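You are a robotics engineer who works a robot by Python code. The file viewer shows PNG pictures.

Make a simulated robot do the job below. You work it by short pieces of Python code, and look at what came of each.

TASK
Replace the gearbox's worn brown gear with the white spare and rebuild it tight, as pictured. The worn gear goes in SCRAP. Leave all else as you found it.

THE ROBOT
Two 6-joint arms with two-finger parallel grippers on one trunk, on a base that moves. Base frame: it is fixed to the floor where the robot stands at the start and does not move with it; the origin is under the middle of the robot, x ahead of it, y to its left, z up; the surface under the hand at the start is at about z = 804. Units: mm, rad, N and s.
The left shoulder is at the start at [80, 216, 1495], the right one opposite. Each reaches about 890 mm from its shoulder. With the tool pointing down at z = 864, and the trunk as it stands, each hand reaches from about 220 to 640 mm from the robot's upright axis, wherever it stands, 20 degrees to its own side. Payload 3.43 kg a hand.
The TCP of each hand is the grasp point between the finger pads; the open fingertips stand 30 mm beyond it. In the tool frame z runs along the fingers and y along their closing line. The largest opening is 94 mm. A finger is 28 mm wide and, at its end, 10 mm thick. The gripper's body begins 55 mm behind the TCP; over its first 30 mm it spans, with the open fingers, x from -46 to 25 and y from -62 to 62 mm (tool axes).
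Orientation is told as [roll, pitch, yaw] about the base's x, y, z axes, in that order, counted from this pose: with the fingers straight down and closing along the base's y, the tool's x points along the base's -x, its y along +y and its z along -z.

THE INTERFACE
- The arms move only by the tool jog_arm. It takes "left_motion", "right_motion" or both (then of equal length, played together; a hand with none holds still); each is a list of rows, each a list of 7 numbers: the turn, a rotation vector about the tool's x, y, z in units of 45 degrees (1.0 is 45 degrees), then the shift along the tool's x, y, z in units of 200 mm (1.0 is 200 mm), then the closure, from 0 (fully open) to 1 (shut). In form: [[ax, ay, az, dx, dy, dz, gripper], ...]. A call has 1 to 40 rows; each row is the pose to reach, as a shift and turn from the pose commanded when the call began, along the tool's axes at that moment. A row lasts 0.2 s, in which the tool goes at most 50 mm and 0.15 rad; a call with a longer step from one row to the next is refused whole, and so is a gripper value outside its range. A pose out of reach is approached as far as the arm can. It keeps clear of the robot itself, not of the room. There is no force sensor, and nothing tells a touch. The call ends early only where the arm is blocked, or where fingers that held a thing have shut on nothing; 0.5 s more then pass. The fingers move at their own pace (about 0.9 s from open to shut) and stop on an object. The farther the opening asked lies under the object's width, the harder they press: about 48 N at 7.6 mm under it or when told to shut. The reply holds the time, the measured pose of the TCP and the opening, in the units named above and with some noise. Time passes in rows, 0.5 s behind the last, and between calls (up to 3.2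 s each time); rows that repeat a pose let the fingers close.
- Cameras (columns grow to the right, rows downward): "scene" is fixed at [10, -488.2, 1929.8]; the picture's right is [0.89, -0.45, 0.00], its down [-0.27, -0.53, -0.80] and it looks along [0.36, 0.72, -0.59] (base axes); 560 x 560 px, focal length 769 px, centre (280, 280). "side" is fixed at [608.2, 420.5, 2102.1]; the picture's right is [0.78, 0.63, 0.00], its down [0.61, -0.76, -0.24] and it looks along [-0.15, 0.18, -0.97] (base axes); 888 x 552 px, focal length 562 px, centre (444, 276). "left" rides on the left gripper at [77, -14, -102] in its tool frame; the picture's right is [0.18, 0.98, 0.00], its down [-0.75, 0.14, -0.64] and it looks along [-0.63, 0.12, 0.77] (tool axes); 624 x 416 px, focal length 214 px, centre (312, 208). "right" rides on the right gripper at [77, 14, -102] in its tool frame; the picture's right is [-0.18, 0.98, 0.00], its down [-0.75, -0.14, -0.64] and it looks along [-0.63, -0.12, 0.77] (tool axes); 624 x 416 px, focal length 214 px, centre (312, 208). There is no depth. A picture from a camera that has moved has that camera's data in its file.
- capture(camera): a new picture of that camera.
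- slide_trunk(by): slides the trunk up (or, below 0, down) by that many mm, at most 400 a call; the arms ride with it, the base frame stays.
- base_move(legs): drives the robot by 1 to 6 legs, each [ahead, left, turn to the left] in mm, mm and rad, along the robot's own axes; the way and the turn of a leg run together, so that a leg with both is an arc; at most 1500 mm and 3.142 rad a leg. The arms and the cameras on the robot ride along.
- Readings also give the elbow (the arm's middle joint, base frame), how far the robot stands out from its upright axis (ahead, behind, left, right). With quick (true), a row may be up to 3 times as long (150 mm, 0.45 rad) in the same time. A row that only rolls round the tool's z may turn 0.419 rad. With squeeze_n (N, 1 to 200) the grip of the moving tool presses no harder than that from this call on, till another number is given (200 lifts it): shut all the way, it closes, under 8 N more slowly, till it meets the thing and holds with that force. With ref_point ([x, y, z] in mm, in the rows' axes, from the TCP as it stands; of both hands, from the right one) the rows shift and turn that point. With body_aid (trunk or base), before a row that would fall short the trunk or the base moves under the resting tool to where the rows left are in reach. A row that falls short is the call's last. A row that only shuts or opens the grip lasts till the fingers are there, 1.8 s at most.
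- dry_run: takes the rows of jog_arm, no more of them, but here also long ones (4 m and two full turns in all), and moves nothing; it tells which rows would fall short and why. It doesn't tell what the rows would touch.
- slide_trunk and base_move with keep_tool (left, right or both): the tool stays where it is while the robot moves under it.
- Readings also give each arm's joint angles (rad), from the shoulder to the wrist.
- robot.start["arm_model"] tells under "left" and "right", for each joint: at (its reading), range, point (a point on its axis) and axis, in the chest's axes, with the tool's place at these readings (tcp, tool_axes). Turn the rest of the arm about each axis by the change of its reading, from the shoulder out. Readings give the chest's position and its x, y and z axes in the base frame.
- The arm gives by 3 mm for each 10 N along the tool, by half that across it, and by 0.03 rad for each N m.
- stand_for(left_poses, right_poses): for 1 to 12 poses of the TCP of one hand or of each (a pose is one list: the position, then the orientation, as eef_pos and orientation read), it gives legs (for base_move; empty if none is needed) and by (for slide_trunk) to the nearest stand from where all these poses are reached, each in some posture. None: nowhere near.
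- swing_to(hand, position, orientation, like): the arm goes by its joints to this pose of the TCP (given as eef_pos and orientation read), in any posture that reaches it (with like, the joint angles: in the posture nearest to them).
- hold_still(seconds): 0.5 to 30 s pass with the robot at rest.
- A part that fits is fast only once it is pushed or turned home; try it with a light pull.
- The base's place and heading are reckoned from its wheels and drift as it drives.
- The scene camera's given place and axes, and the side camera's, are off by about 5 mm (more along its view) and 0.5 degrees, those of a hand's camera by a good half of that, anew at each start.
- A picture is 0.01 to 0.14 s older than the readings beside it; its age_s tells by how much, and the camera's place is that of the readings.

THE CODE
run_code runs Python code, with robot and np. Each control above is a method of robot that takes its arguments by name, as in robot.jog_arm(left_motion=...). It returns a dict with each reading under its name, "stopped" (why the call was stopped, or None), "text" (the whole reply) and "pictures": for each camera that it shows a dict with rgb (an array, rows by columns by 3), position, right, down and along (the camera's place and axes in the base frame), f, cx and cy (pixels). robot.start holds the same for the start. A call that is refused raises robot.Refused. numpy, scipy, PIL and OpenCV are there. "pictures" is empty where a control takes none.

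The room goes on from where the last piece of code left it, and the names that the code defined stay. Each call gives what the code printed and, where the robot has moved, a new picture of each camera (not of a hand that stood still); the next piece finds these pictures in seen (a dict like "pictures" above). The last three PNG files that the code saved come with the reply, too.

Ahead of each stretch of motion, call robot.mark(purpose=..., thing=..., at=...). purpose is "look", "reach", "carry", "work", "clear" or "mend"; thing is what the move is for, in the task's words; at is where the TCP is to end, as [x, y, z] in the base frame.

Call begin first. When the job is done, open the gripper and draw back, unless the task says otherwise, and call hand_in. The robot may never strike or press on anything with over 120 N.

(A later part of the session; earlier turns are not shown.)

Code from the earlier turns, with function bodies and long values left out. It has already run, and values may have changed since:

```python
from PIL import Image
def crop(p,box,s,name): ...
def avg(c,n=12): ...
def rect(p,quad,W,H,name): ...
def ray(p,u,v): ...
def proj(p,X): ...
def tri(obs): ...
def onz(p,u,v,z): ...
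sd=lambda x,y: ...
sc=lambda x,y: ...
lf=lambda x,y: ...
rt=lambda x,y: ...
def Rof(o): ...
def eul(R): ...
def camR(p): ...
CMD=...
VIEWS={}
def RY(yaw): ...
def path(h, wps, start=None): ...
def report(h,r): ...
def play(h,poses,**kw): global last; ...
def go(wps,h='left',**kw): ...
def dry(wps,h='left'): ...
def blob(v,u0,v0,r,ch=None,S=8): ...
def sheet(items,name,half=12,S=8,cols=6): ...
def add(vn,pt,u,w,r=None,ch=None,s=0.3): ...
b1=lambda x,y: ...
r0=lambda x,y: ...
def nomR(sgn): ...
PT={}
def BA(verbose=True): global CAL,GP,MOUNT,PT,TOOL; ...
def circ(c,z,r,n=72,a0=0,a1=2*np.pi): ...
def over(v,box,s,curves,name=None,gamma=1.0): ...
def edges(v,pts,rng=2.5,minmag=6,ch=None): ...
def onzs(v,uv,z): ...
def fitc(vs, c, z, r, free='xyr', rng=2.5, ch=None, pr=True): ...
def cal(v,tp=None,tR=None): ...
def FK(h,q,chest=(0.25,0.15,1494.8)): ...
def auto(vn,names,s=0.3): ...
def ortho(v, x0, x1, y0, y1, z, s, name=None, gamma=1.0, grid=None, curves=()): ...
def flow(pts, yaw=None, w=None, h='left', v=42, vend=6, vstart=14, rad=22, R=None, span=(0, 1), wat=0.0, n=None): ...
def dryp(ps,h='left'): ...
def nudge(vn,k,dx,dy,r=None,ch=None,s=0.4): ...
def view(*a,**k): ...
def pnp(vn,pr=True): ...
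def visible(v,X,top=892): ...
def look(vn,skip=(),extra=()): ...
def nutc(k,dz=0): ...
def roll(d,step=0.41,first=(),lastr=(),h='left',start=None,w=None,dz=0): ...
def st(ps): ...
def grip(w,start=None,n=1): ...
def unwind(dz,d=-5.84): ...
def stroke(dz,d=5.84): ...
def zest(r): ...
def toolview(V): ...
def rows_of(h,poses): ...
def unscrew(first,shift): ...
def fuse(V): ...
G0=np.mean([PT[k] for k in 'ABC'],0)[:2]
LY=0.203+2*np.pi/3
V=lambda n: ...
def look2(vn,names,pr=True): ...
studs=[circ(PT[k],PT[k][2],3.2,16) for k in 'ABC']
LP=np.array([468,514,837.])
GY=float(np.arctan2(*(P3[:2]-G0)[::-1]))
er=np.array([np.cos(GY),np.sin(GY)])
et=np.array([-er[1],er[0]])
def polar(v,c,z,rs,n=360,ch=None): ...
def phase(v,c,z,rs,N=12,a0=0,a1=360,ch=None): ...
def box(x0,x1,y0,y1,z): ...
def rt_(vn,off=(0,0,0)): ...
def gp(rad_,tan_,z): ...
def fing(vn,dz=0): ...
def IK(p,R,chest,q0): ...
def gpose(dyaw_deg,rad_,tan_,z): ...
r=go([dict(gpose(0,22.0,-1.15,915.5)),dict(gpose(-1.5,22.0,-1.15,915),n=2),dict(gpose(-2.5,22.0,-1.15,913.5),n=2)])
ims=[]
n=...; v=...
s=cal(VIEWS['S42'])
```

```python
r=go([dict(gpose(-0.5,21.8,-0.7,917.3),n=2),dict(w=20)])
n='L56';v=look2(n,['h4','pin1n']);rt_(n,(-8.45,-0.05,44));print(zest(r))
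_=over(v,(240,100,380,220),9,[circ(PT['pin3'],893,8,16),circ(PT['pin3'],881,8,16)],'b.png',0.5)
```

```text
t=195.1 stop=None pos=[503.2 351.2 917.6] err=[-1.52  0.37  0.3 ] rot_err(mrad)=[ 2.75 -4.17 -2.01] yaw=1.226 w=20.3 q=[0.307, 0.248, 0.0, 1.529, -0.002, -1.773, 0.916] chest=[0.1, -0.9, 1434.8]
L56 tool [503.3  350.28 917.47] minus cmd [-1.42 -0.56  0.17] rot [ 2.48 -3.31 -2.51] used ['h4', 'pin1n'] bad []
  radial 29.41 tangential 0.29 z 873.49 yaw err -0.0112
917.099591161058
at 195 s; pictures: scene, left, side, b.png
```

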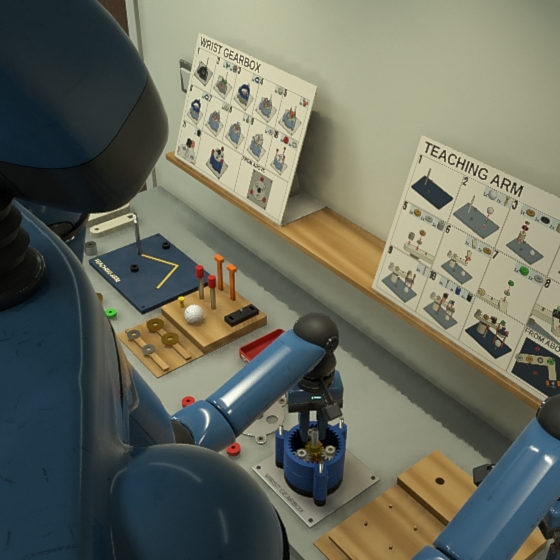

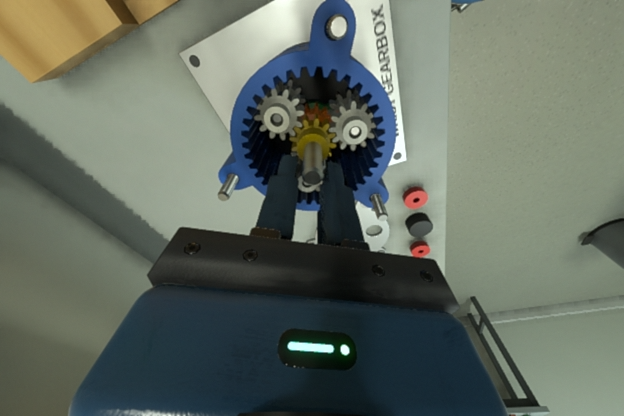

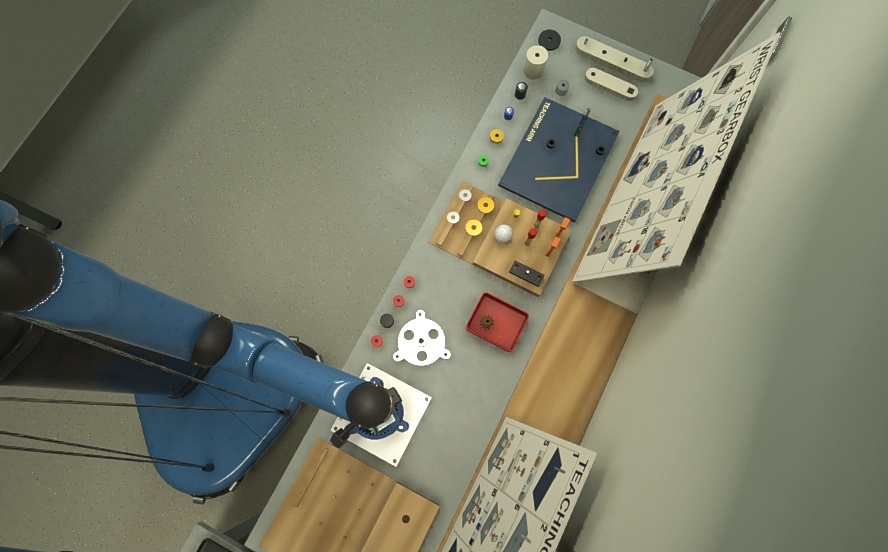

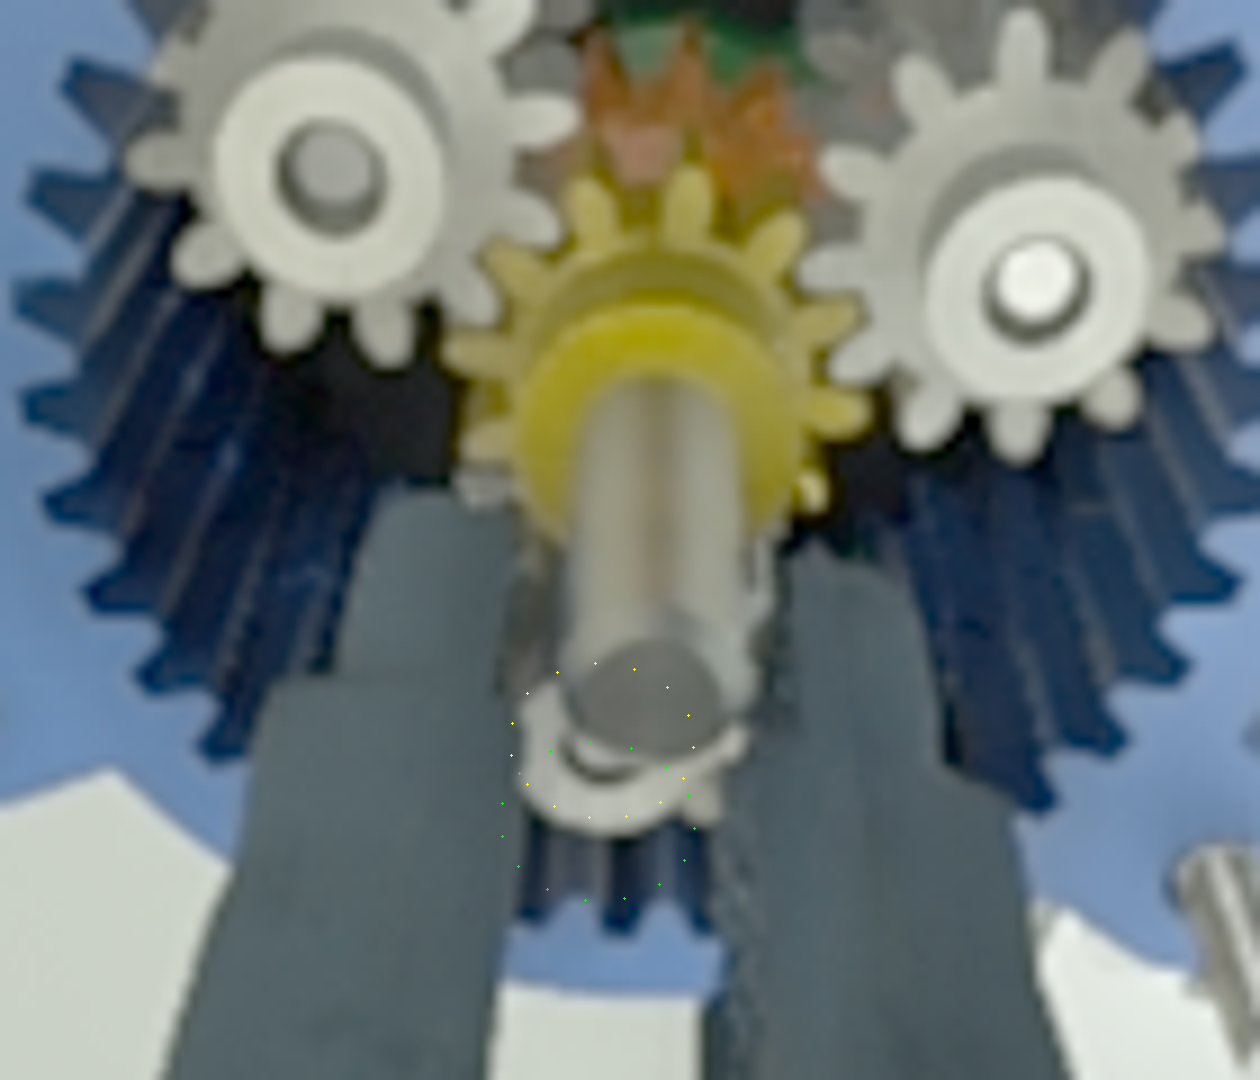

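```python
r=go([dict(p=gp(22.2,-0.9,907),R=RY(GY),v=3.5),dict(p=gp(22.2,-0.9,901.8),v=1.8)]);print(zest(r))
n='L57';v=look2(n,['h4','A']);rt_(n,(0,0,30))
a=over(v,(270,100,360,220),7,[circ(PT['pin3'],881,8,16)],None,0.5);b=over(CAL['L37'],(270,100,360,220),7,[circ(PT['pin3'],881,8,16)],None,0.5)
Image.fromarray(np.hstack([a,b])).save('a.png')
robot.mark(purpose='clear',thing='white spare gear',at=list(gp(22,0,960)))
r=play('left',flow([gp(22,-0.5,960)],vstart=5))
n='L58';v=look2(n,['h2','h4']);rt_(n,(0,0,30))
_=over(v,(230,60,400,200),7.5,[circ(PT['pin3'],881,8,16)],'b.png',0.7)
s=view('S58','scene');a=over(cal(VIEWS['S35']),(275,415,355,475),8,[],None,0.7);b=over(cal(s),(275,415,355,475),8,[],None,0.7)
Image.fromarray(np.hstack([a,b])).save('c.png')
for k in ['pin1','pin2','pin3']:
    uv=proj(v,PT[k]);print(k,onz(v,*blob(v,*uv,2.8),879));fitc([(v,-30,170)],PT[k],881,8.1,'xy',2)
```

```text
t=196.5 stop=None pos=[503.7 351.2 904.9] err=[-1.41  0.08  3.1 ] rot_err(mrad)=[ 2.17 -2.88 -2.74] yaw=1.234 w=20.3 q=[0.307, 0.25, 0.0, 1.484, -0.002, -1.731, 0.925] chest=[-0.8, -0.1, 1436.4]
904.3462252410039
L57 tool [504.27 350.74 904.38] minus cmd [-0.84 -0.38  2.58] rot [ 1.95 -3.42 -3.76] used ['h4', 'A'] bad []
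  radial 21.65 tangential -0.31 z 874.38 yaw err -0.0038
t=197.7 stop=None pos=[503.7 350.4 960.2] err=[-0.97 -0.66  0.2 ] rot_err(mrad)=[ 2.17 -2.88 -2.74] yaw=1.234 w=20.3 q=[0.307, 0.267, 0.0, 1.637, -0.002, -1.901, 0.925] chest=[1.7, 0.4, 1435.7]
L58 tool [503.9  350.27 960.18] minus cmd [-0.77 -0.79  0.18] rot [ 1.66 -2.85 -2.64] used ['h2', 'h4'] bad []
  radial 21.08 tangential -0.10 z 930.18 yaw err -0.0026
pin1 [467.81 324.97 879.  ]
{'x': 468.01, 'y': 325.5, 'z': 881.0, 'r': 8.1} n 46 mad px 0.16
pin2 [517.43 308.82 879.  ]
{'x': 517.58, 'y': 309.19, 'z': 881.0, 'r': 8.1} n 45 mad px 0.09
pin3 [506.61 359.8  879.  ]
{'x': 506.77, 'y': 360.39, 'z': 881.0, 'r': 8.1} n 48 mad px 0.11
at 198 s; pictures: scene, left, side, a.png, b.png, c.png
```

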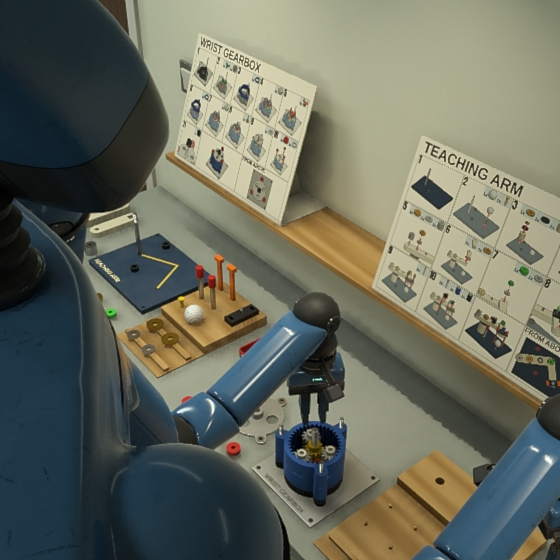

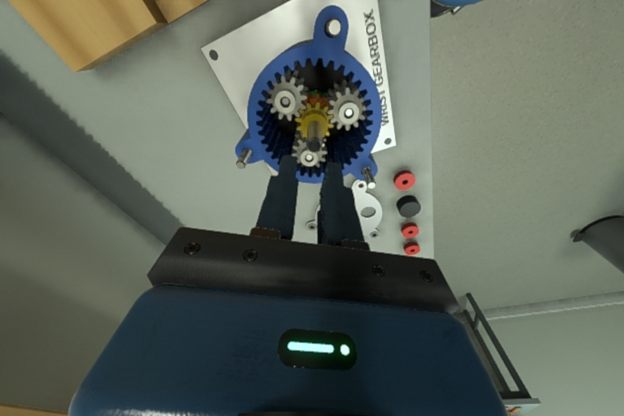

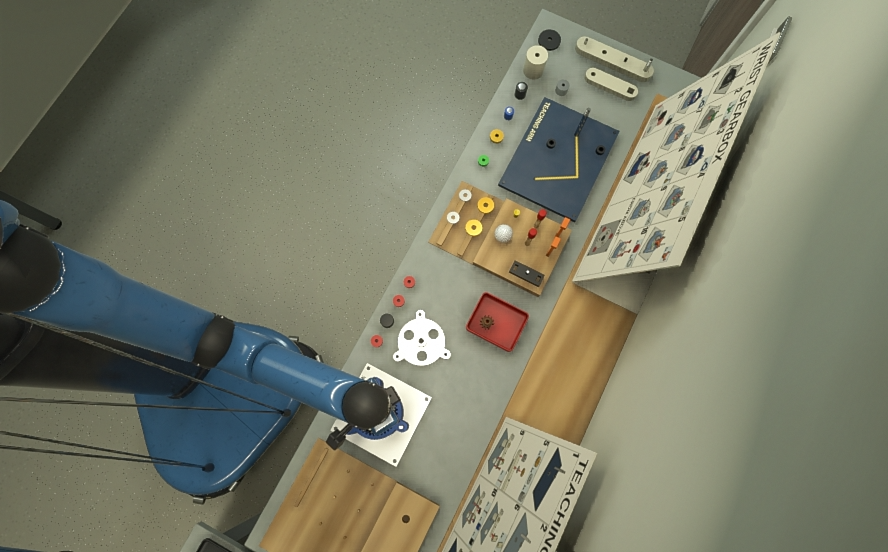

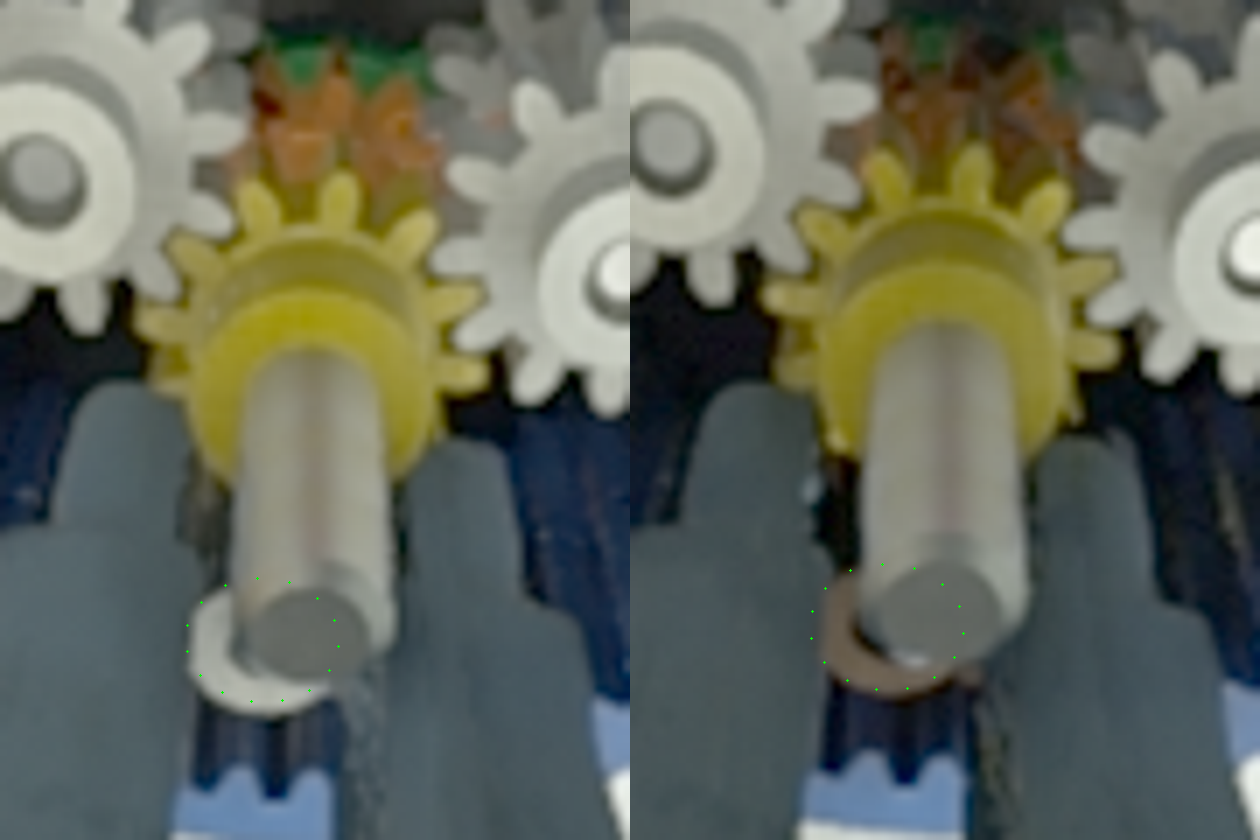

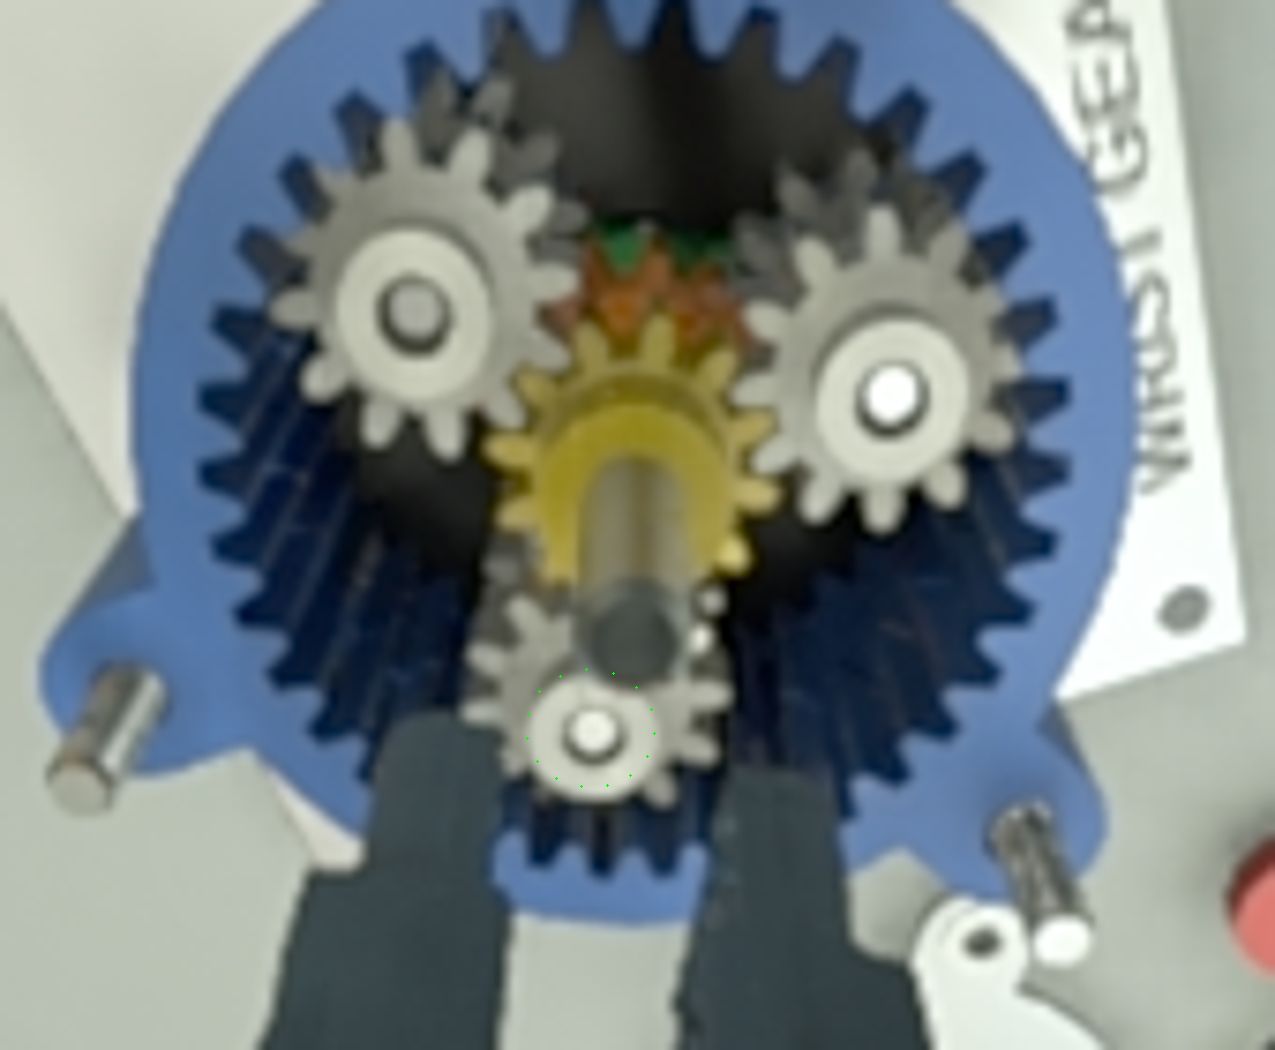

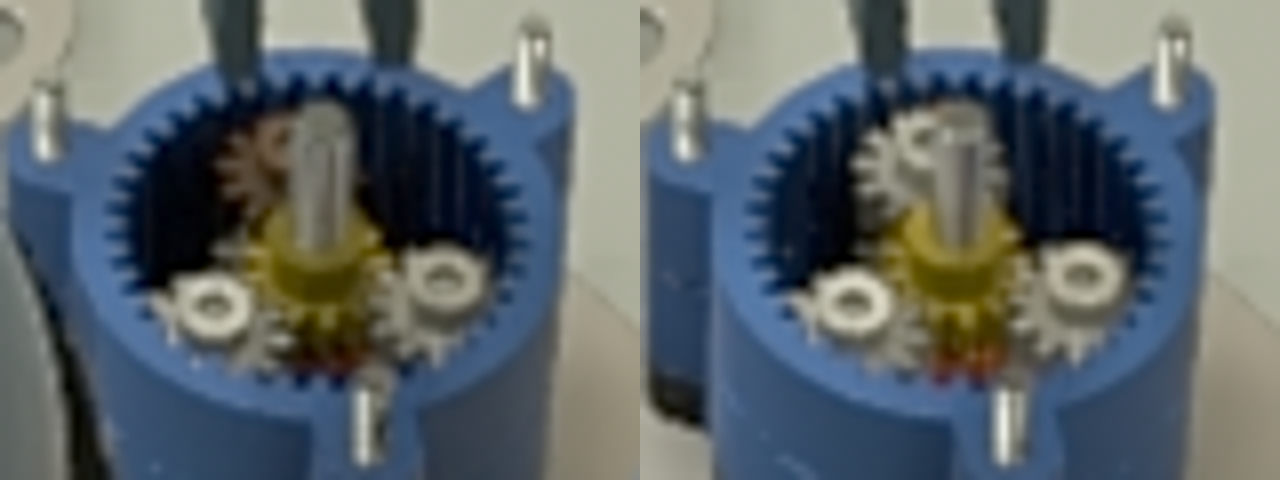

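```python
for n in ['L35','L40','L48','L58']: print(n);fitc([(CAL[n],0,360)],G0,919.7,4.7,'xyr',2)
robot.mark(purpose='reach',thing='gearbox lid',at=list(LP))
ps=flow([[LP[0],LP[1],960],LP+[0,0,0.6]],yaw=LY,w=38,span=(0,-70),rad=60,vend=4);dryp(ps)
r=play('left',ps)
v=look2('L59',['h2'])
_=over(v,(170,60,450,260),5,[],'a.png',1.2)
EAR={k:64*np.array([np.cos(a),np.sin(a)]) for k,a in (('B',0),('A',2*np.pi/3),('C',-2*np.pi/3))}
def lidm(n,zt=-32.5):
    tv=toolview(VIEWS[n]);o={}
    o['hub']=fitc([(tv,0,360)],[0,0],zt+14.1,6.3,'xyr',2.5,pr=False)
    o['rim']=fitc([(tv,60,100),(tv,140,220),(tv,260,300)],[0,0],zt,54.6,'xyr',2.5,ch=[1,0,0],pr=False)
    o['win']=fitc([(tv,90,270)],[-30,0],zt,12,'xyr',2.5,pr=False)
    for k in 'ABC': o['w'+k]=fitc([(tv,0,360)],EAR[k],zt+1.6,4.1,'xyr',2.5,pr=False)
    o['eA']=fitc([(tv,50,200)],EAR['A'],zt,10.8,'xyr',2,pr=False);o['eC']=fitc([(tv,160,310)],EAR['C'],zt,10.8,'xyr',2,pr=False)
    print(n,' '.join('%s(%.2f,%.2f r%.1f)'%(k,f['x']-(EAR[k[1]][0] if k[1] in EAR else 0),f['y']-(EAR[k[1]][1] if k[1] in EAR else 0),f['r']) for k,f in o.items()))
    return o
for n in ['L32','L33','L34','L59']: lidm(n)
def earsheet(ns,name):
    rows=[]
    for n in ns:
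        tv=toolview(VIEWS[n]);rows.append(np.hstack([ortho(tv,EAR[k][0]-13,EAR[k][0]+13,EAR[k][1]-13,EAR[k][1]+13,-30.9,14,None,1.6,curves=[circ(EAR[k],-30.9,4,24)])[:360,:360] for k in 'ABC']))
    Image.fromarray(np.vstack(rows)).save(name)
earsheet(['L32','L33','L59'],'b.png')
t_=cal(view('T59','side'));_=ortho(t_,420,580,250,410,872,6,'c.png',0.7)
```

```text
L35
{'x': 497.11, 'y': 330.6, 'z': 919.7, 'r': 4.29} n 87 mad px 0.10
L40
{'x': 497.73, 'y': 330.45, 'z': 919.7, 'r': 4.3} n 90 mad px 0.09
L48
{'x': 497.68, 'y': 329.9, 'z': 919.7, 'r': 4.28} n 90 mad px 0.09
L58
{'x': 497.33, 'y': 330.73, 'z': 919.7, 'r': 5.77} n 73 mad px 0.12
12 every row is in reach
t=200.5 stop=None pos=[467.6 513.4 836.2] err=[-0.4 -0.6 -0.6] rot_err(mrad)=[-1.17  4.32  2.61] yaw=2.3 w=37.8 q=[0.656, 0.414, 0.0, 1.028, 0.002, -1.445, 1.642] chest=[1.5, 0.3, 1435.7]
L59 tool [467.61 513.98 836.38] minus cmd [-0.39 -0.02 -0.42] rot [-2.22  3.1   2.09] used ['h2'] bad []
L32 hub(-0.64,-0.07 r6.3) rim(-0.68,-0.02 r54.5) win(-31.25,0.11 r12.2) wA(-0.46,0.08 r4.3) wB(-0.33,0.26 r3.6) wC(-0.55,0.36 r4.0) eA(-2.14,0.41 r9.5) eC(-0.65,0.14 r10.6)
L33 hub(-0.64,-0.07 r6.1) rim(-0.69,-0.02 r54.6) win(-30.52,-0.34 r12.5) wA(-0.45,1.46 r4.1) wB(-0.31,1.56 r3.6) wC(-0.56,1.06 r4.0) eA(-0.46,-0.38 r10.8) eC(-0.58,0.26 r10.7)
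L34 hub(-0.43,-0.07 r6.1) rim(-0.44,-0.08 r54.6) win(-33.46,-0.18 r12.1) wA(-0.30,1.58 r4.1) wB(-0.32,1.31 r3.4) wC(-0.30,0.95 r4.0) eA(-0.22,-0.47 r10.9) eC(-0.32,0.16 r10.8)
L59 hub(-1.63,-0.26 r6.1) rim(-1.64,-0.34 r54.3) win(-33.01,-0.36 r12.3) wA(-1.29,0.94 r4.1) wB(-1.69,1.10 r3.4) wC(-1.32,1.07 r4.0) eA(-1.32,-0.88 r10.7) eC(-1.34,0.25 r10.7)
at 200 s; pictures: scene, left, side, a.png, b.png, c.png
```

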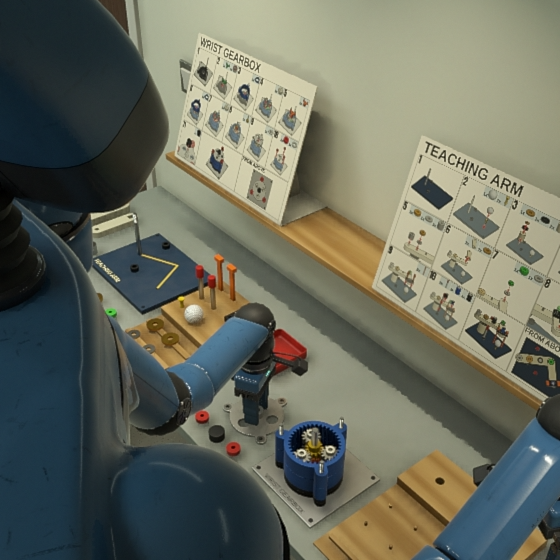

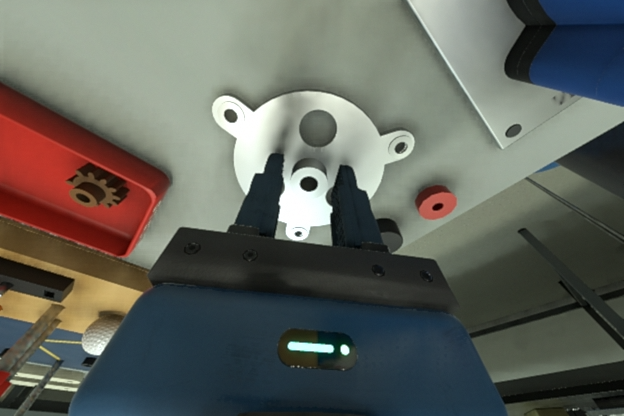

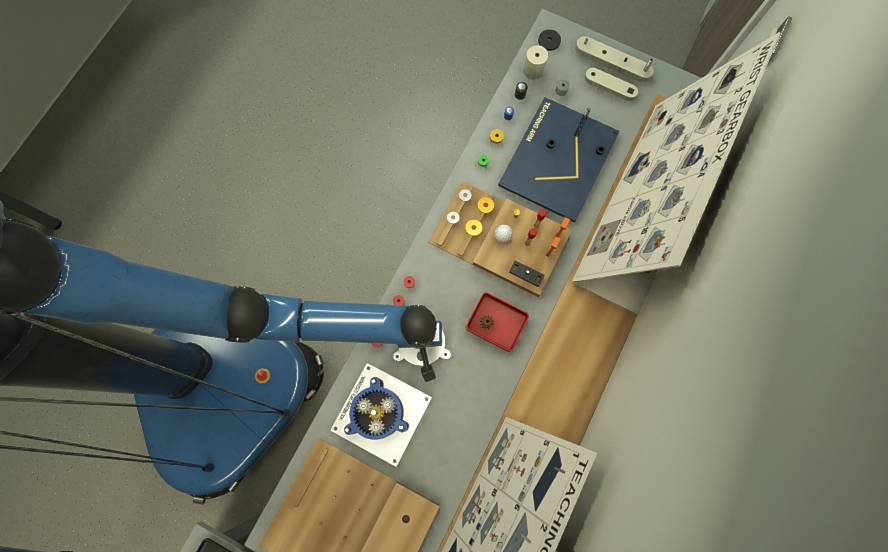

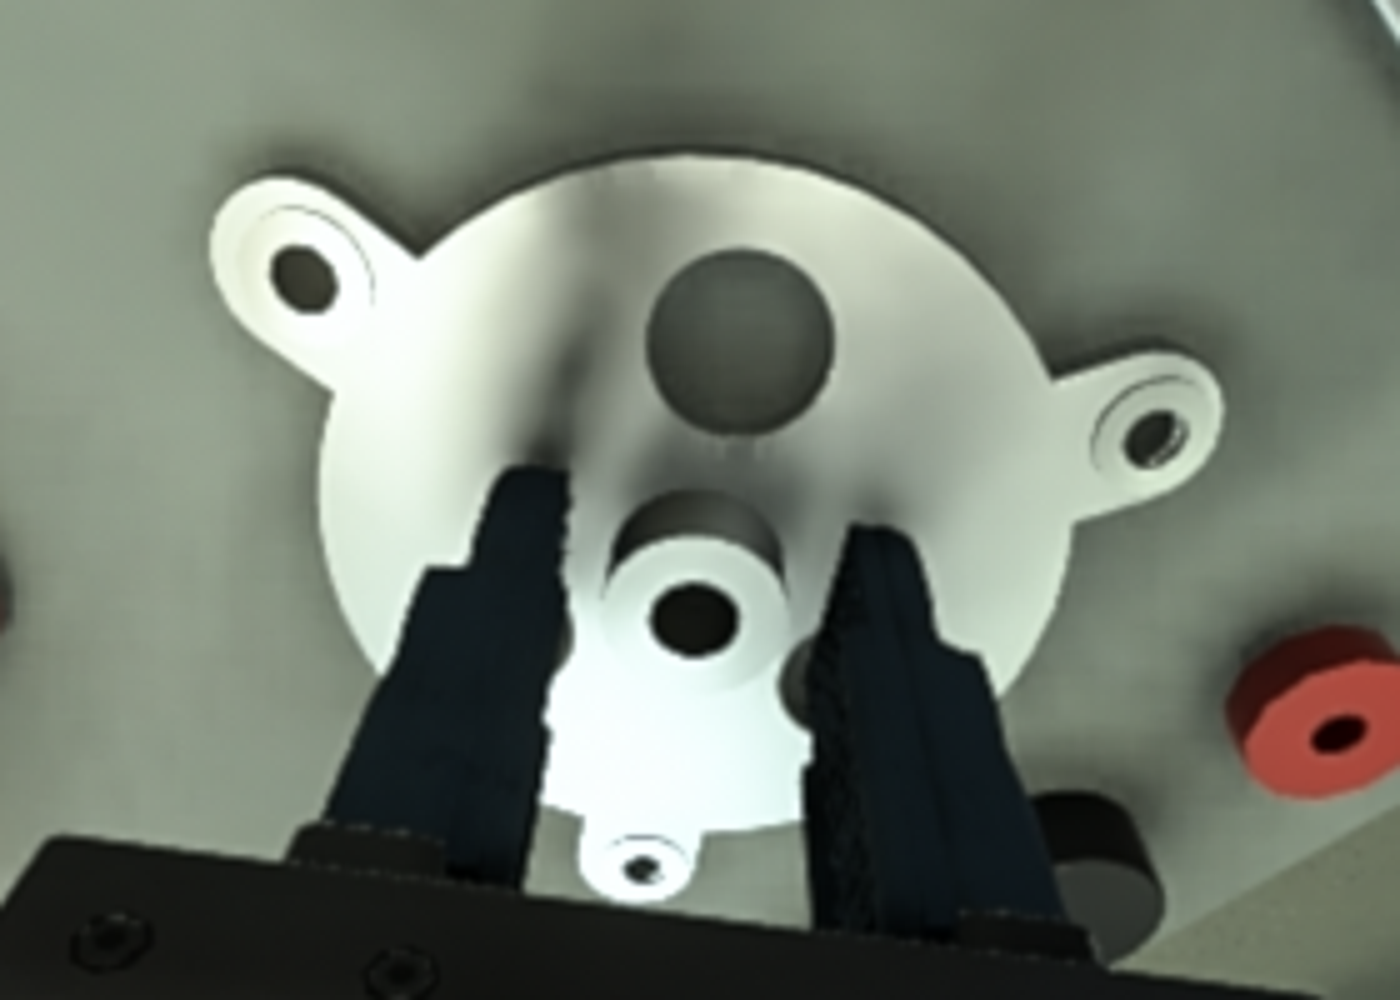

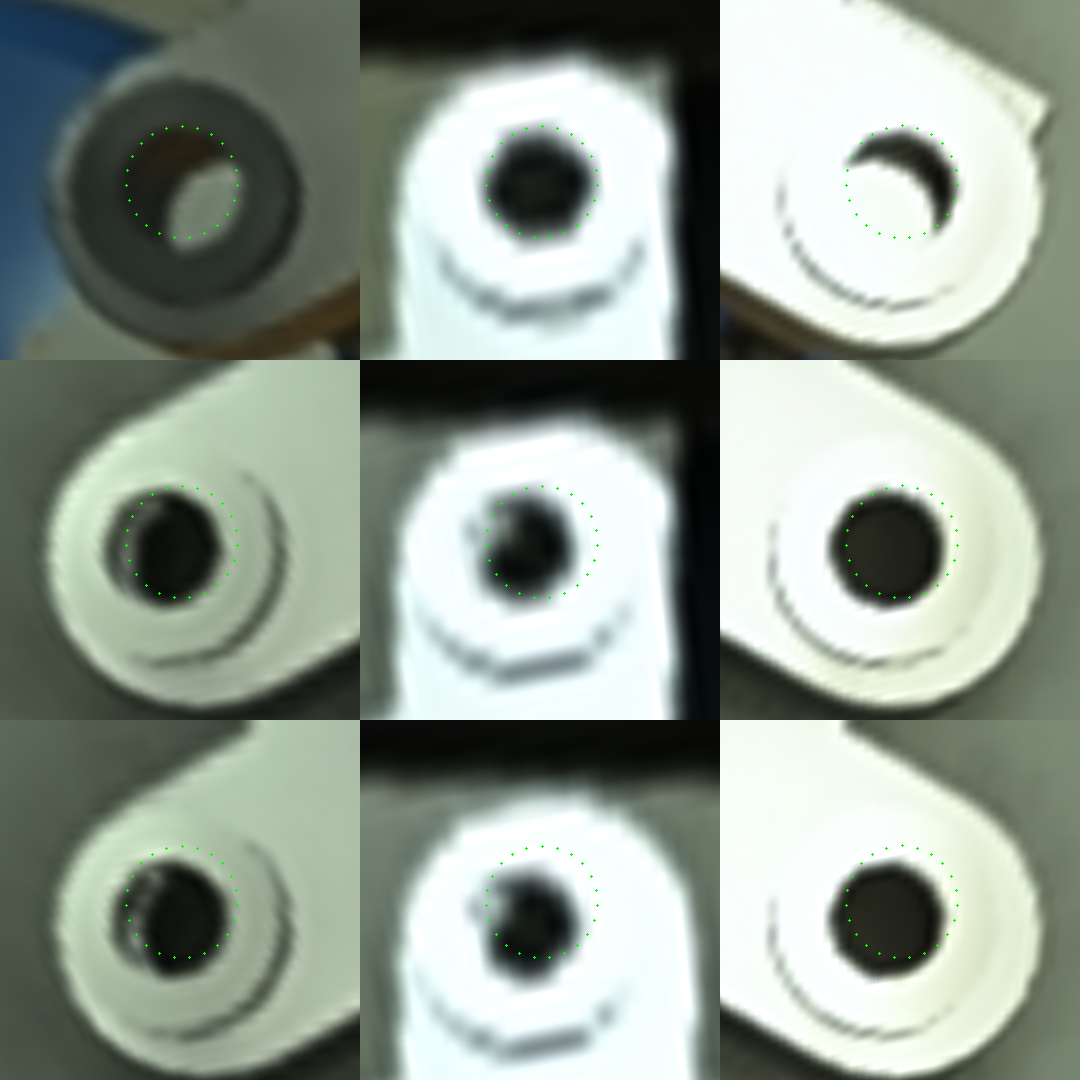

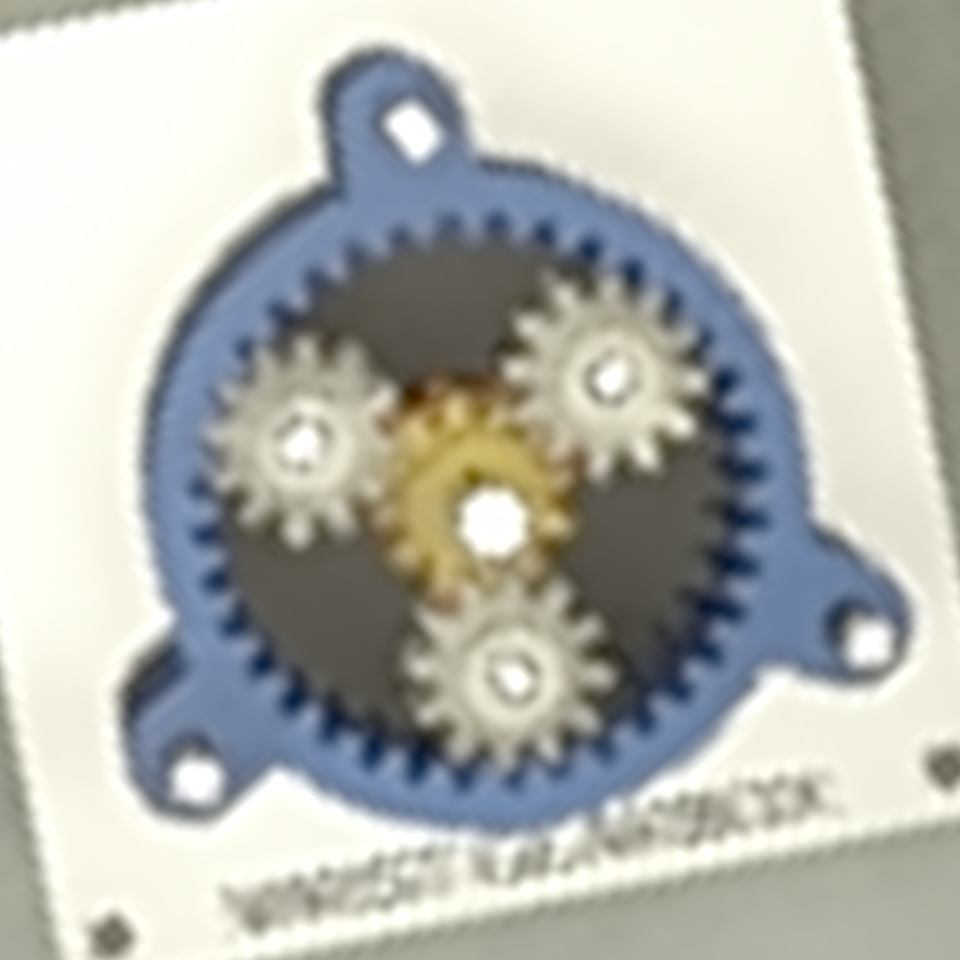

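```python
for n in ['L18','L35','L58']: fitc([(CAL[n],0,360)],PT['C' if n=='L18' else 'A'],909.7,3.2,'xyr',1.2)
c=CMD['left'];p=c['p']+c['R']@np.array([0.9,-0.2,0])
robot.mark(purpose='carry',thing='gearbox lid',at=[G0[0],G0[1],924])
r=go([dict(p=p),dict(w=0)],squeeze_n=200)
v=look2('L60',['h2']);lidm('L60')
r=play('left',flow([p+[0,0,70]],v=12,vstart=3,vend=4))
view('L61');lidm('L61')
earsheet(['L59','L60','L61'],'b.png')
```

```text
{'x': 559.83, 'y': 343.37, 'z': 909.7, 'r': 3.19} n 90 mad px 0.06
{'x': 476.72, 'y': 269.82, 'z': 909.7, 'r': 3.15} n 90 mad px 0.06
{'x': 476.9, 'y': 269.59, 'z': 909.7, 'r': 3.19} n 90 mad px 0.06
t=201.3 stop=None pos=[468.1 513.5 836.3] err=[-0.65  0.04 -0.5 ] rot_err(mrad)=[-0.5   3.57  2.61] yaw=2.3 w=25.0 q=[0.656, 0.412, 0.0, 1.03, 0.0, -1.443, 1.642] chest=[1.5, 0.3, 1435.7]
L60 tool [468.33 514.07 836.18] minus cmd [-0.42  0.61 -0.62] rot [-0.37  0.1   2.09] used ['h2'] bad []
L60 hub(-0.80,-0.04 r6.1) rim(-0.84,-0.01 r54.6) win(-30.67,-0.02 r12.3) wA(-0.78,2.05 r4.1) wB(-0.35,2.32 r3.7) wC(-0.80,1.46 r3.9) eA(-0.28,-0.49 r11.2) eC(-0.77,0.24 r10.8)
t=203.1 stop=None pos=[469.  514.5 906. ] err=[ 0.25  1.04 -0.8 ] rot_err(mrad)=[-1.17  4.32  2.61] yaw=2.3 w=25.0 q=[0.656, 0.384, 0.0, 1.297, 0.0, -1.684, 1.642] chest=[1.8, 0.5, 1435.7]
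L61 hub(-0.76,-0.03 r6.2) rim(-0.72,0.10 r54.6) win(-33.75,-0.25 r12.4) wA(-0.79,2.05 r4.2) wB(-0.40,2.31 r3.8) wC(-0.83,1.47 r4.0) eA(-0.01,-0.61 r11.4) eC(-0.70,0.23 r10.7)
at 203 s; pictures: scene, left, side, b.png
```

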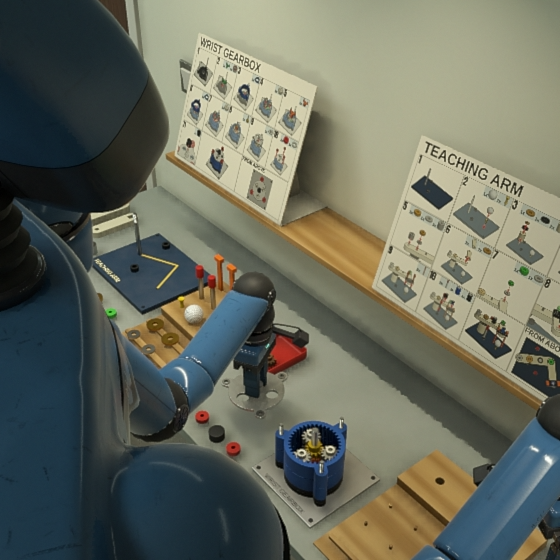

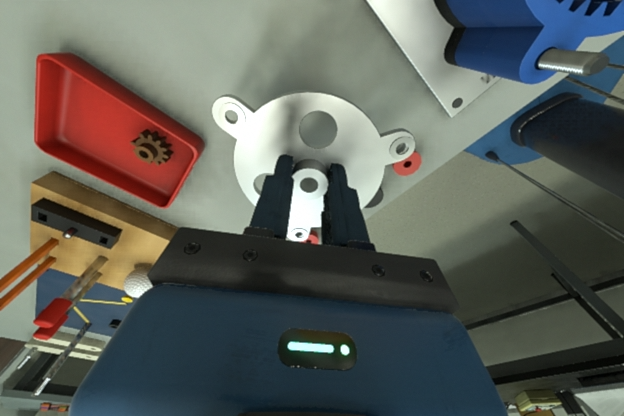

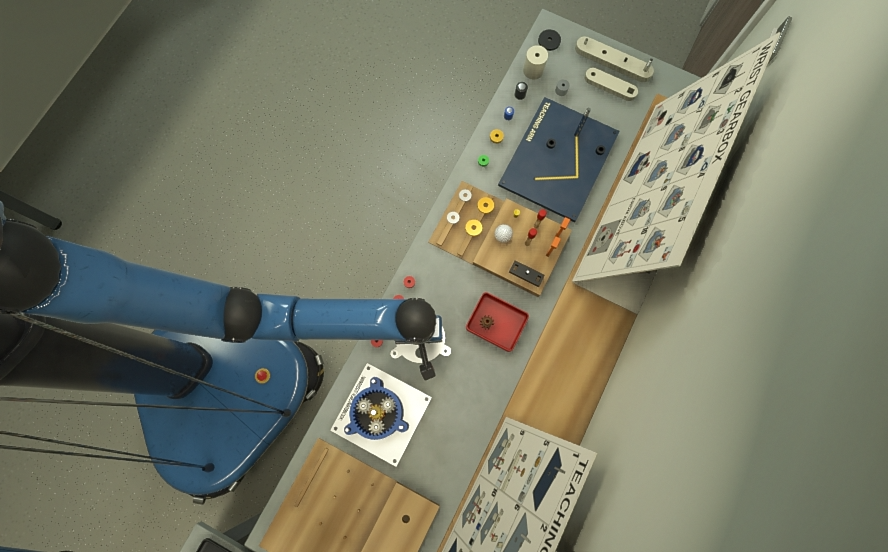

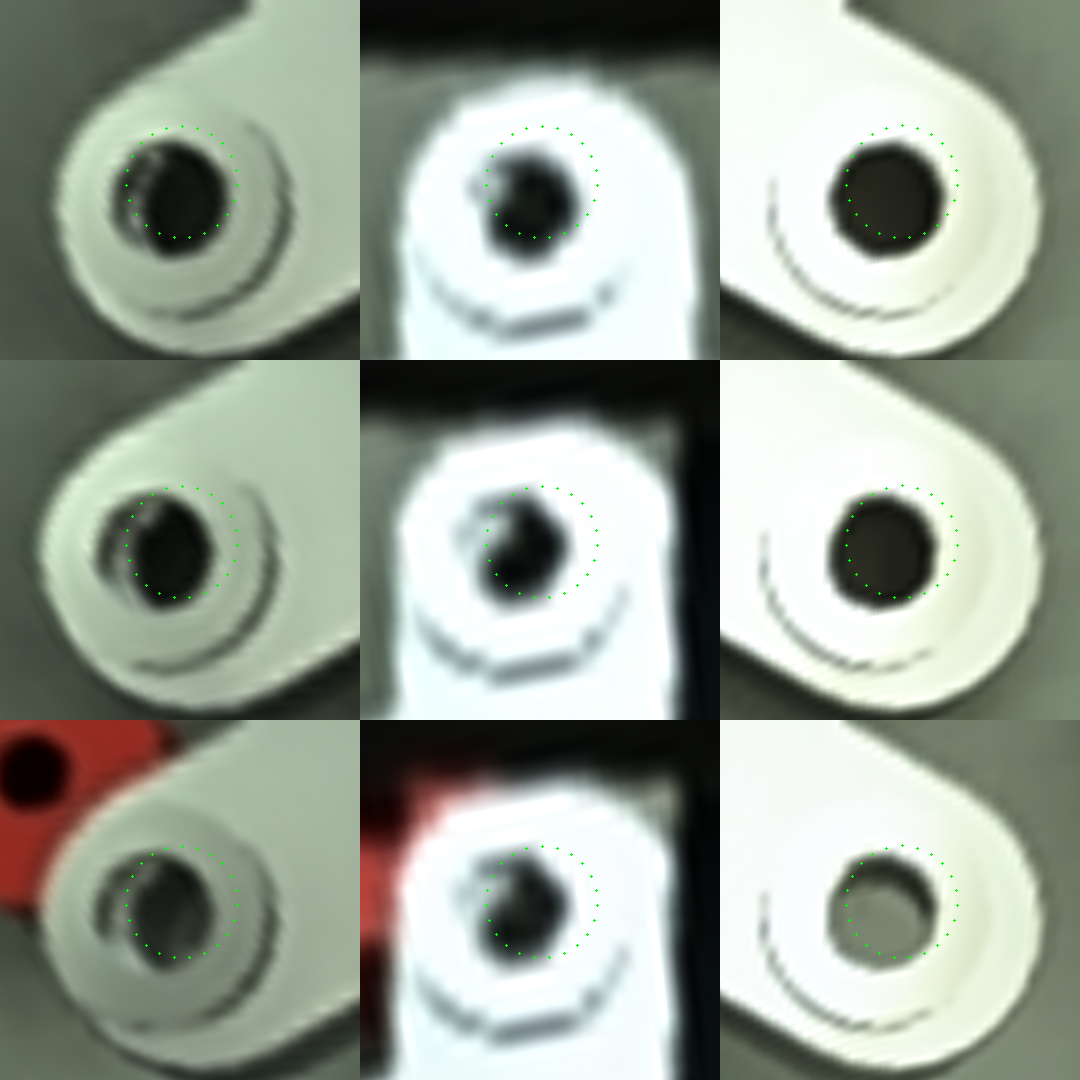

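```python
LOFF=np.array([0.78,-0.03,38.5])   # lid's underside centre in the tool frame
def lidpose(dx,dy,z,dyaw=0):
    R=RY(LY+dyaw);return dict(p=np.r_[G0,z]+R@np.array([-LOFF[0]+dx,-LOFF[1]+dy,0]),R=R)
def lr(vn):
    tp,tR=TOOL[vn];q=tp+tR@LOFF;d=RY(LY).T@(q-np.r_[G0,0]);print('  lid off x %.2f y %.2f bottom z %.2f yaw %.4f'%(d[0],d[1],q[2],eul(tR)[2]-LY))
for n in ['L30','L31','L32']: lr(n)
q=lidpose(0,0,964)['p'];c=CMD['left']['p']
ps=flow([[c[0],c[1],972],[q[0],q[1],972],q],v=14,vstart=4,vend=2,rad=30);dryp(ps)
r=play('left',ps)
v=look2('L62',['h1','h3']);lr('L62');lidm('L62')
_=over(v,(170,60,450,260),5,studs,'a.png',1.3)
```

```text
lid off x 0.41 y -0.59 bottom z 885.57 yaw 0.0004
  lid off x 0.49 y -0.97 bottom z 896.14 yaw 0.0006
  lid off x 0.78 y 0.25 bottom z 928.61 yaw -0.0002
19 every row is in reach
t=207.5 stop=None pos=[495.5 331.  962.9] err=[-0.96 -0.07 -1.1 ] rot_err(mrad)=[-1.17  4.32  2.61] yaw=2.3 w=25.0 q=[0.272, 0.237, 0.0, 1.689, 0.002, -1.93, 2.026] chest=[1.7, 0.6, 1435.7]
L62 tool [496.17 330.99 962.84] minus cmd [-0.29 -0.08 -1.16] rot [-2.2   2.73  1.29] used ['h1'] bad ['h3']
  lid off x -0.14 y 0.41 bottom z 924.34 yaw 0.0013
L62 hub(-0.80,-0.05 r6.2) rim(-0.88,-0.04 r54.5) win(-30.66,0.24 r12.4) wA(-1.39,0.66 r3.2) wB(-0.39,2.43 r3.9) wC(-0.89,1.54 r4.0) eA(-1.06,0.17 r10.6) eC(-0.92,0.08 r10.5)
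at 207 s; pictures: scene, left, side, a.png
```

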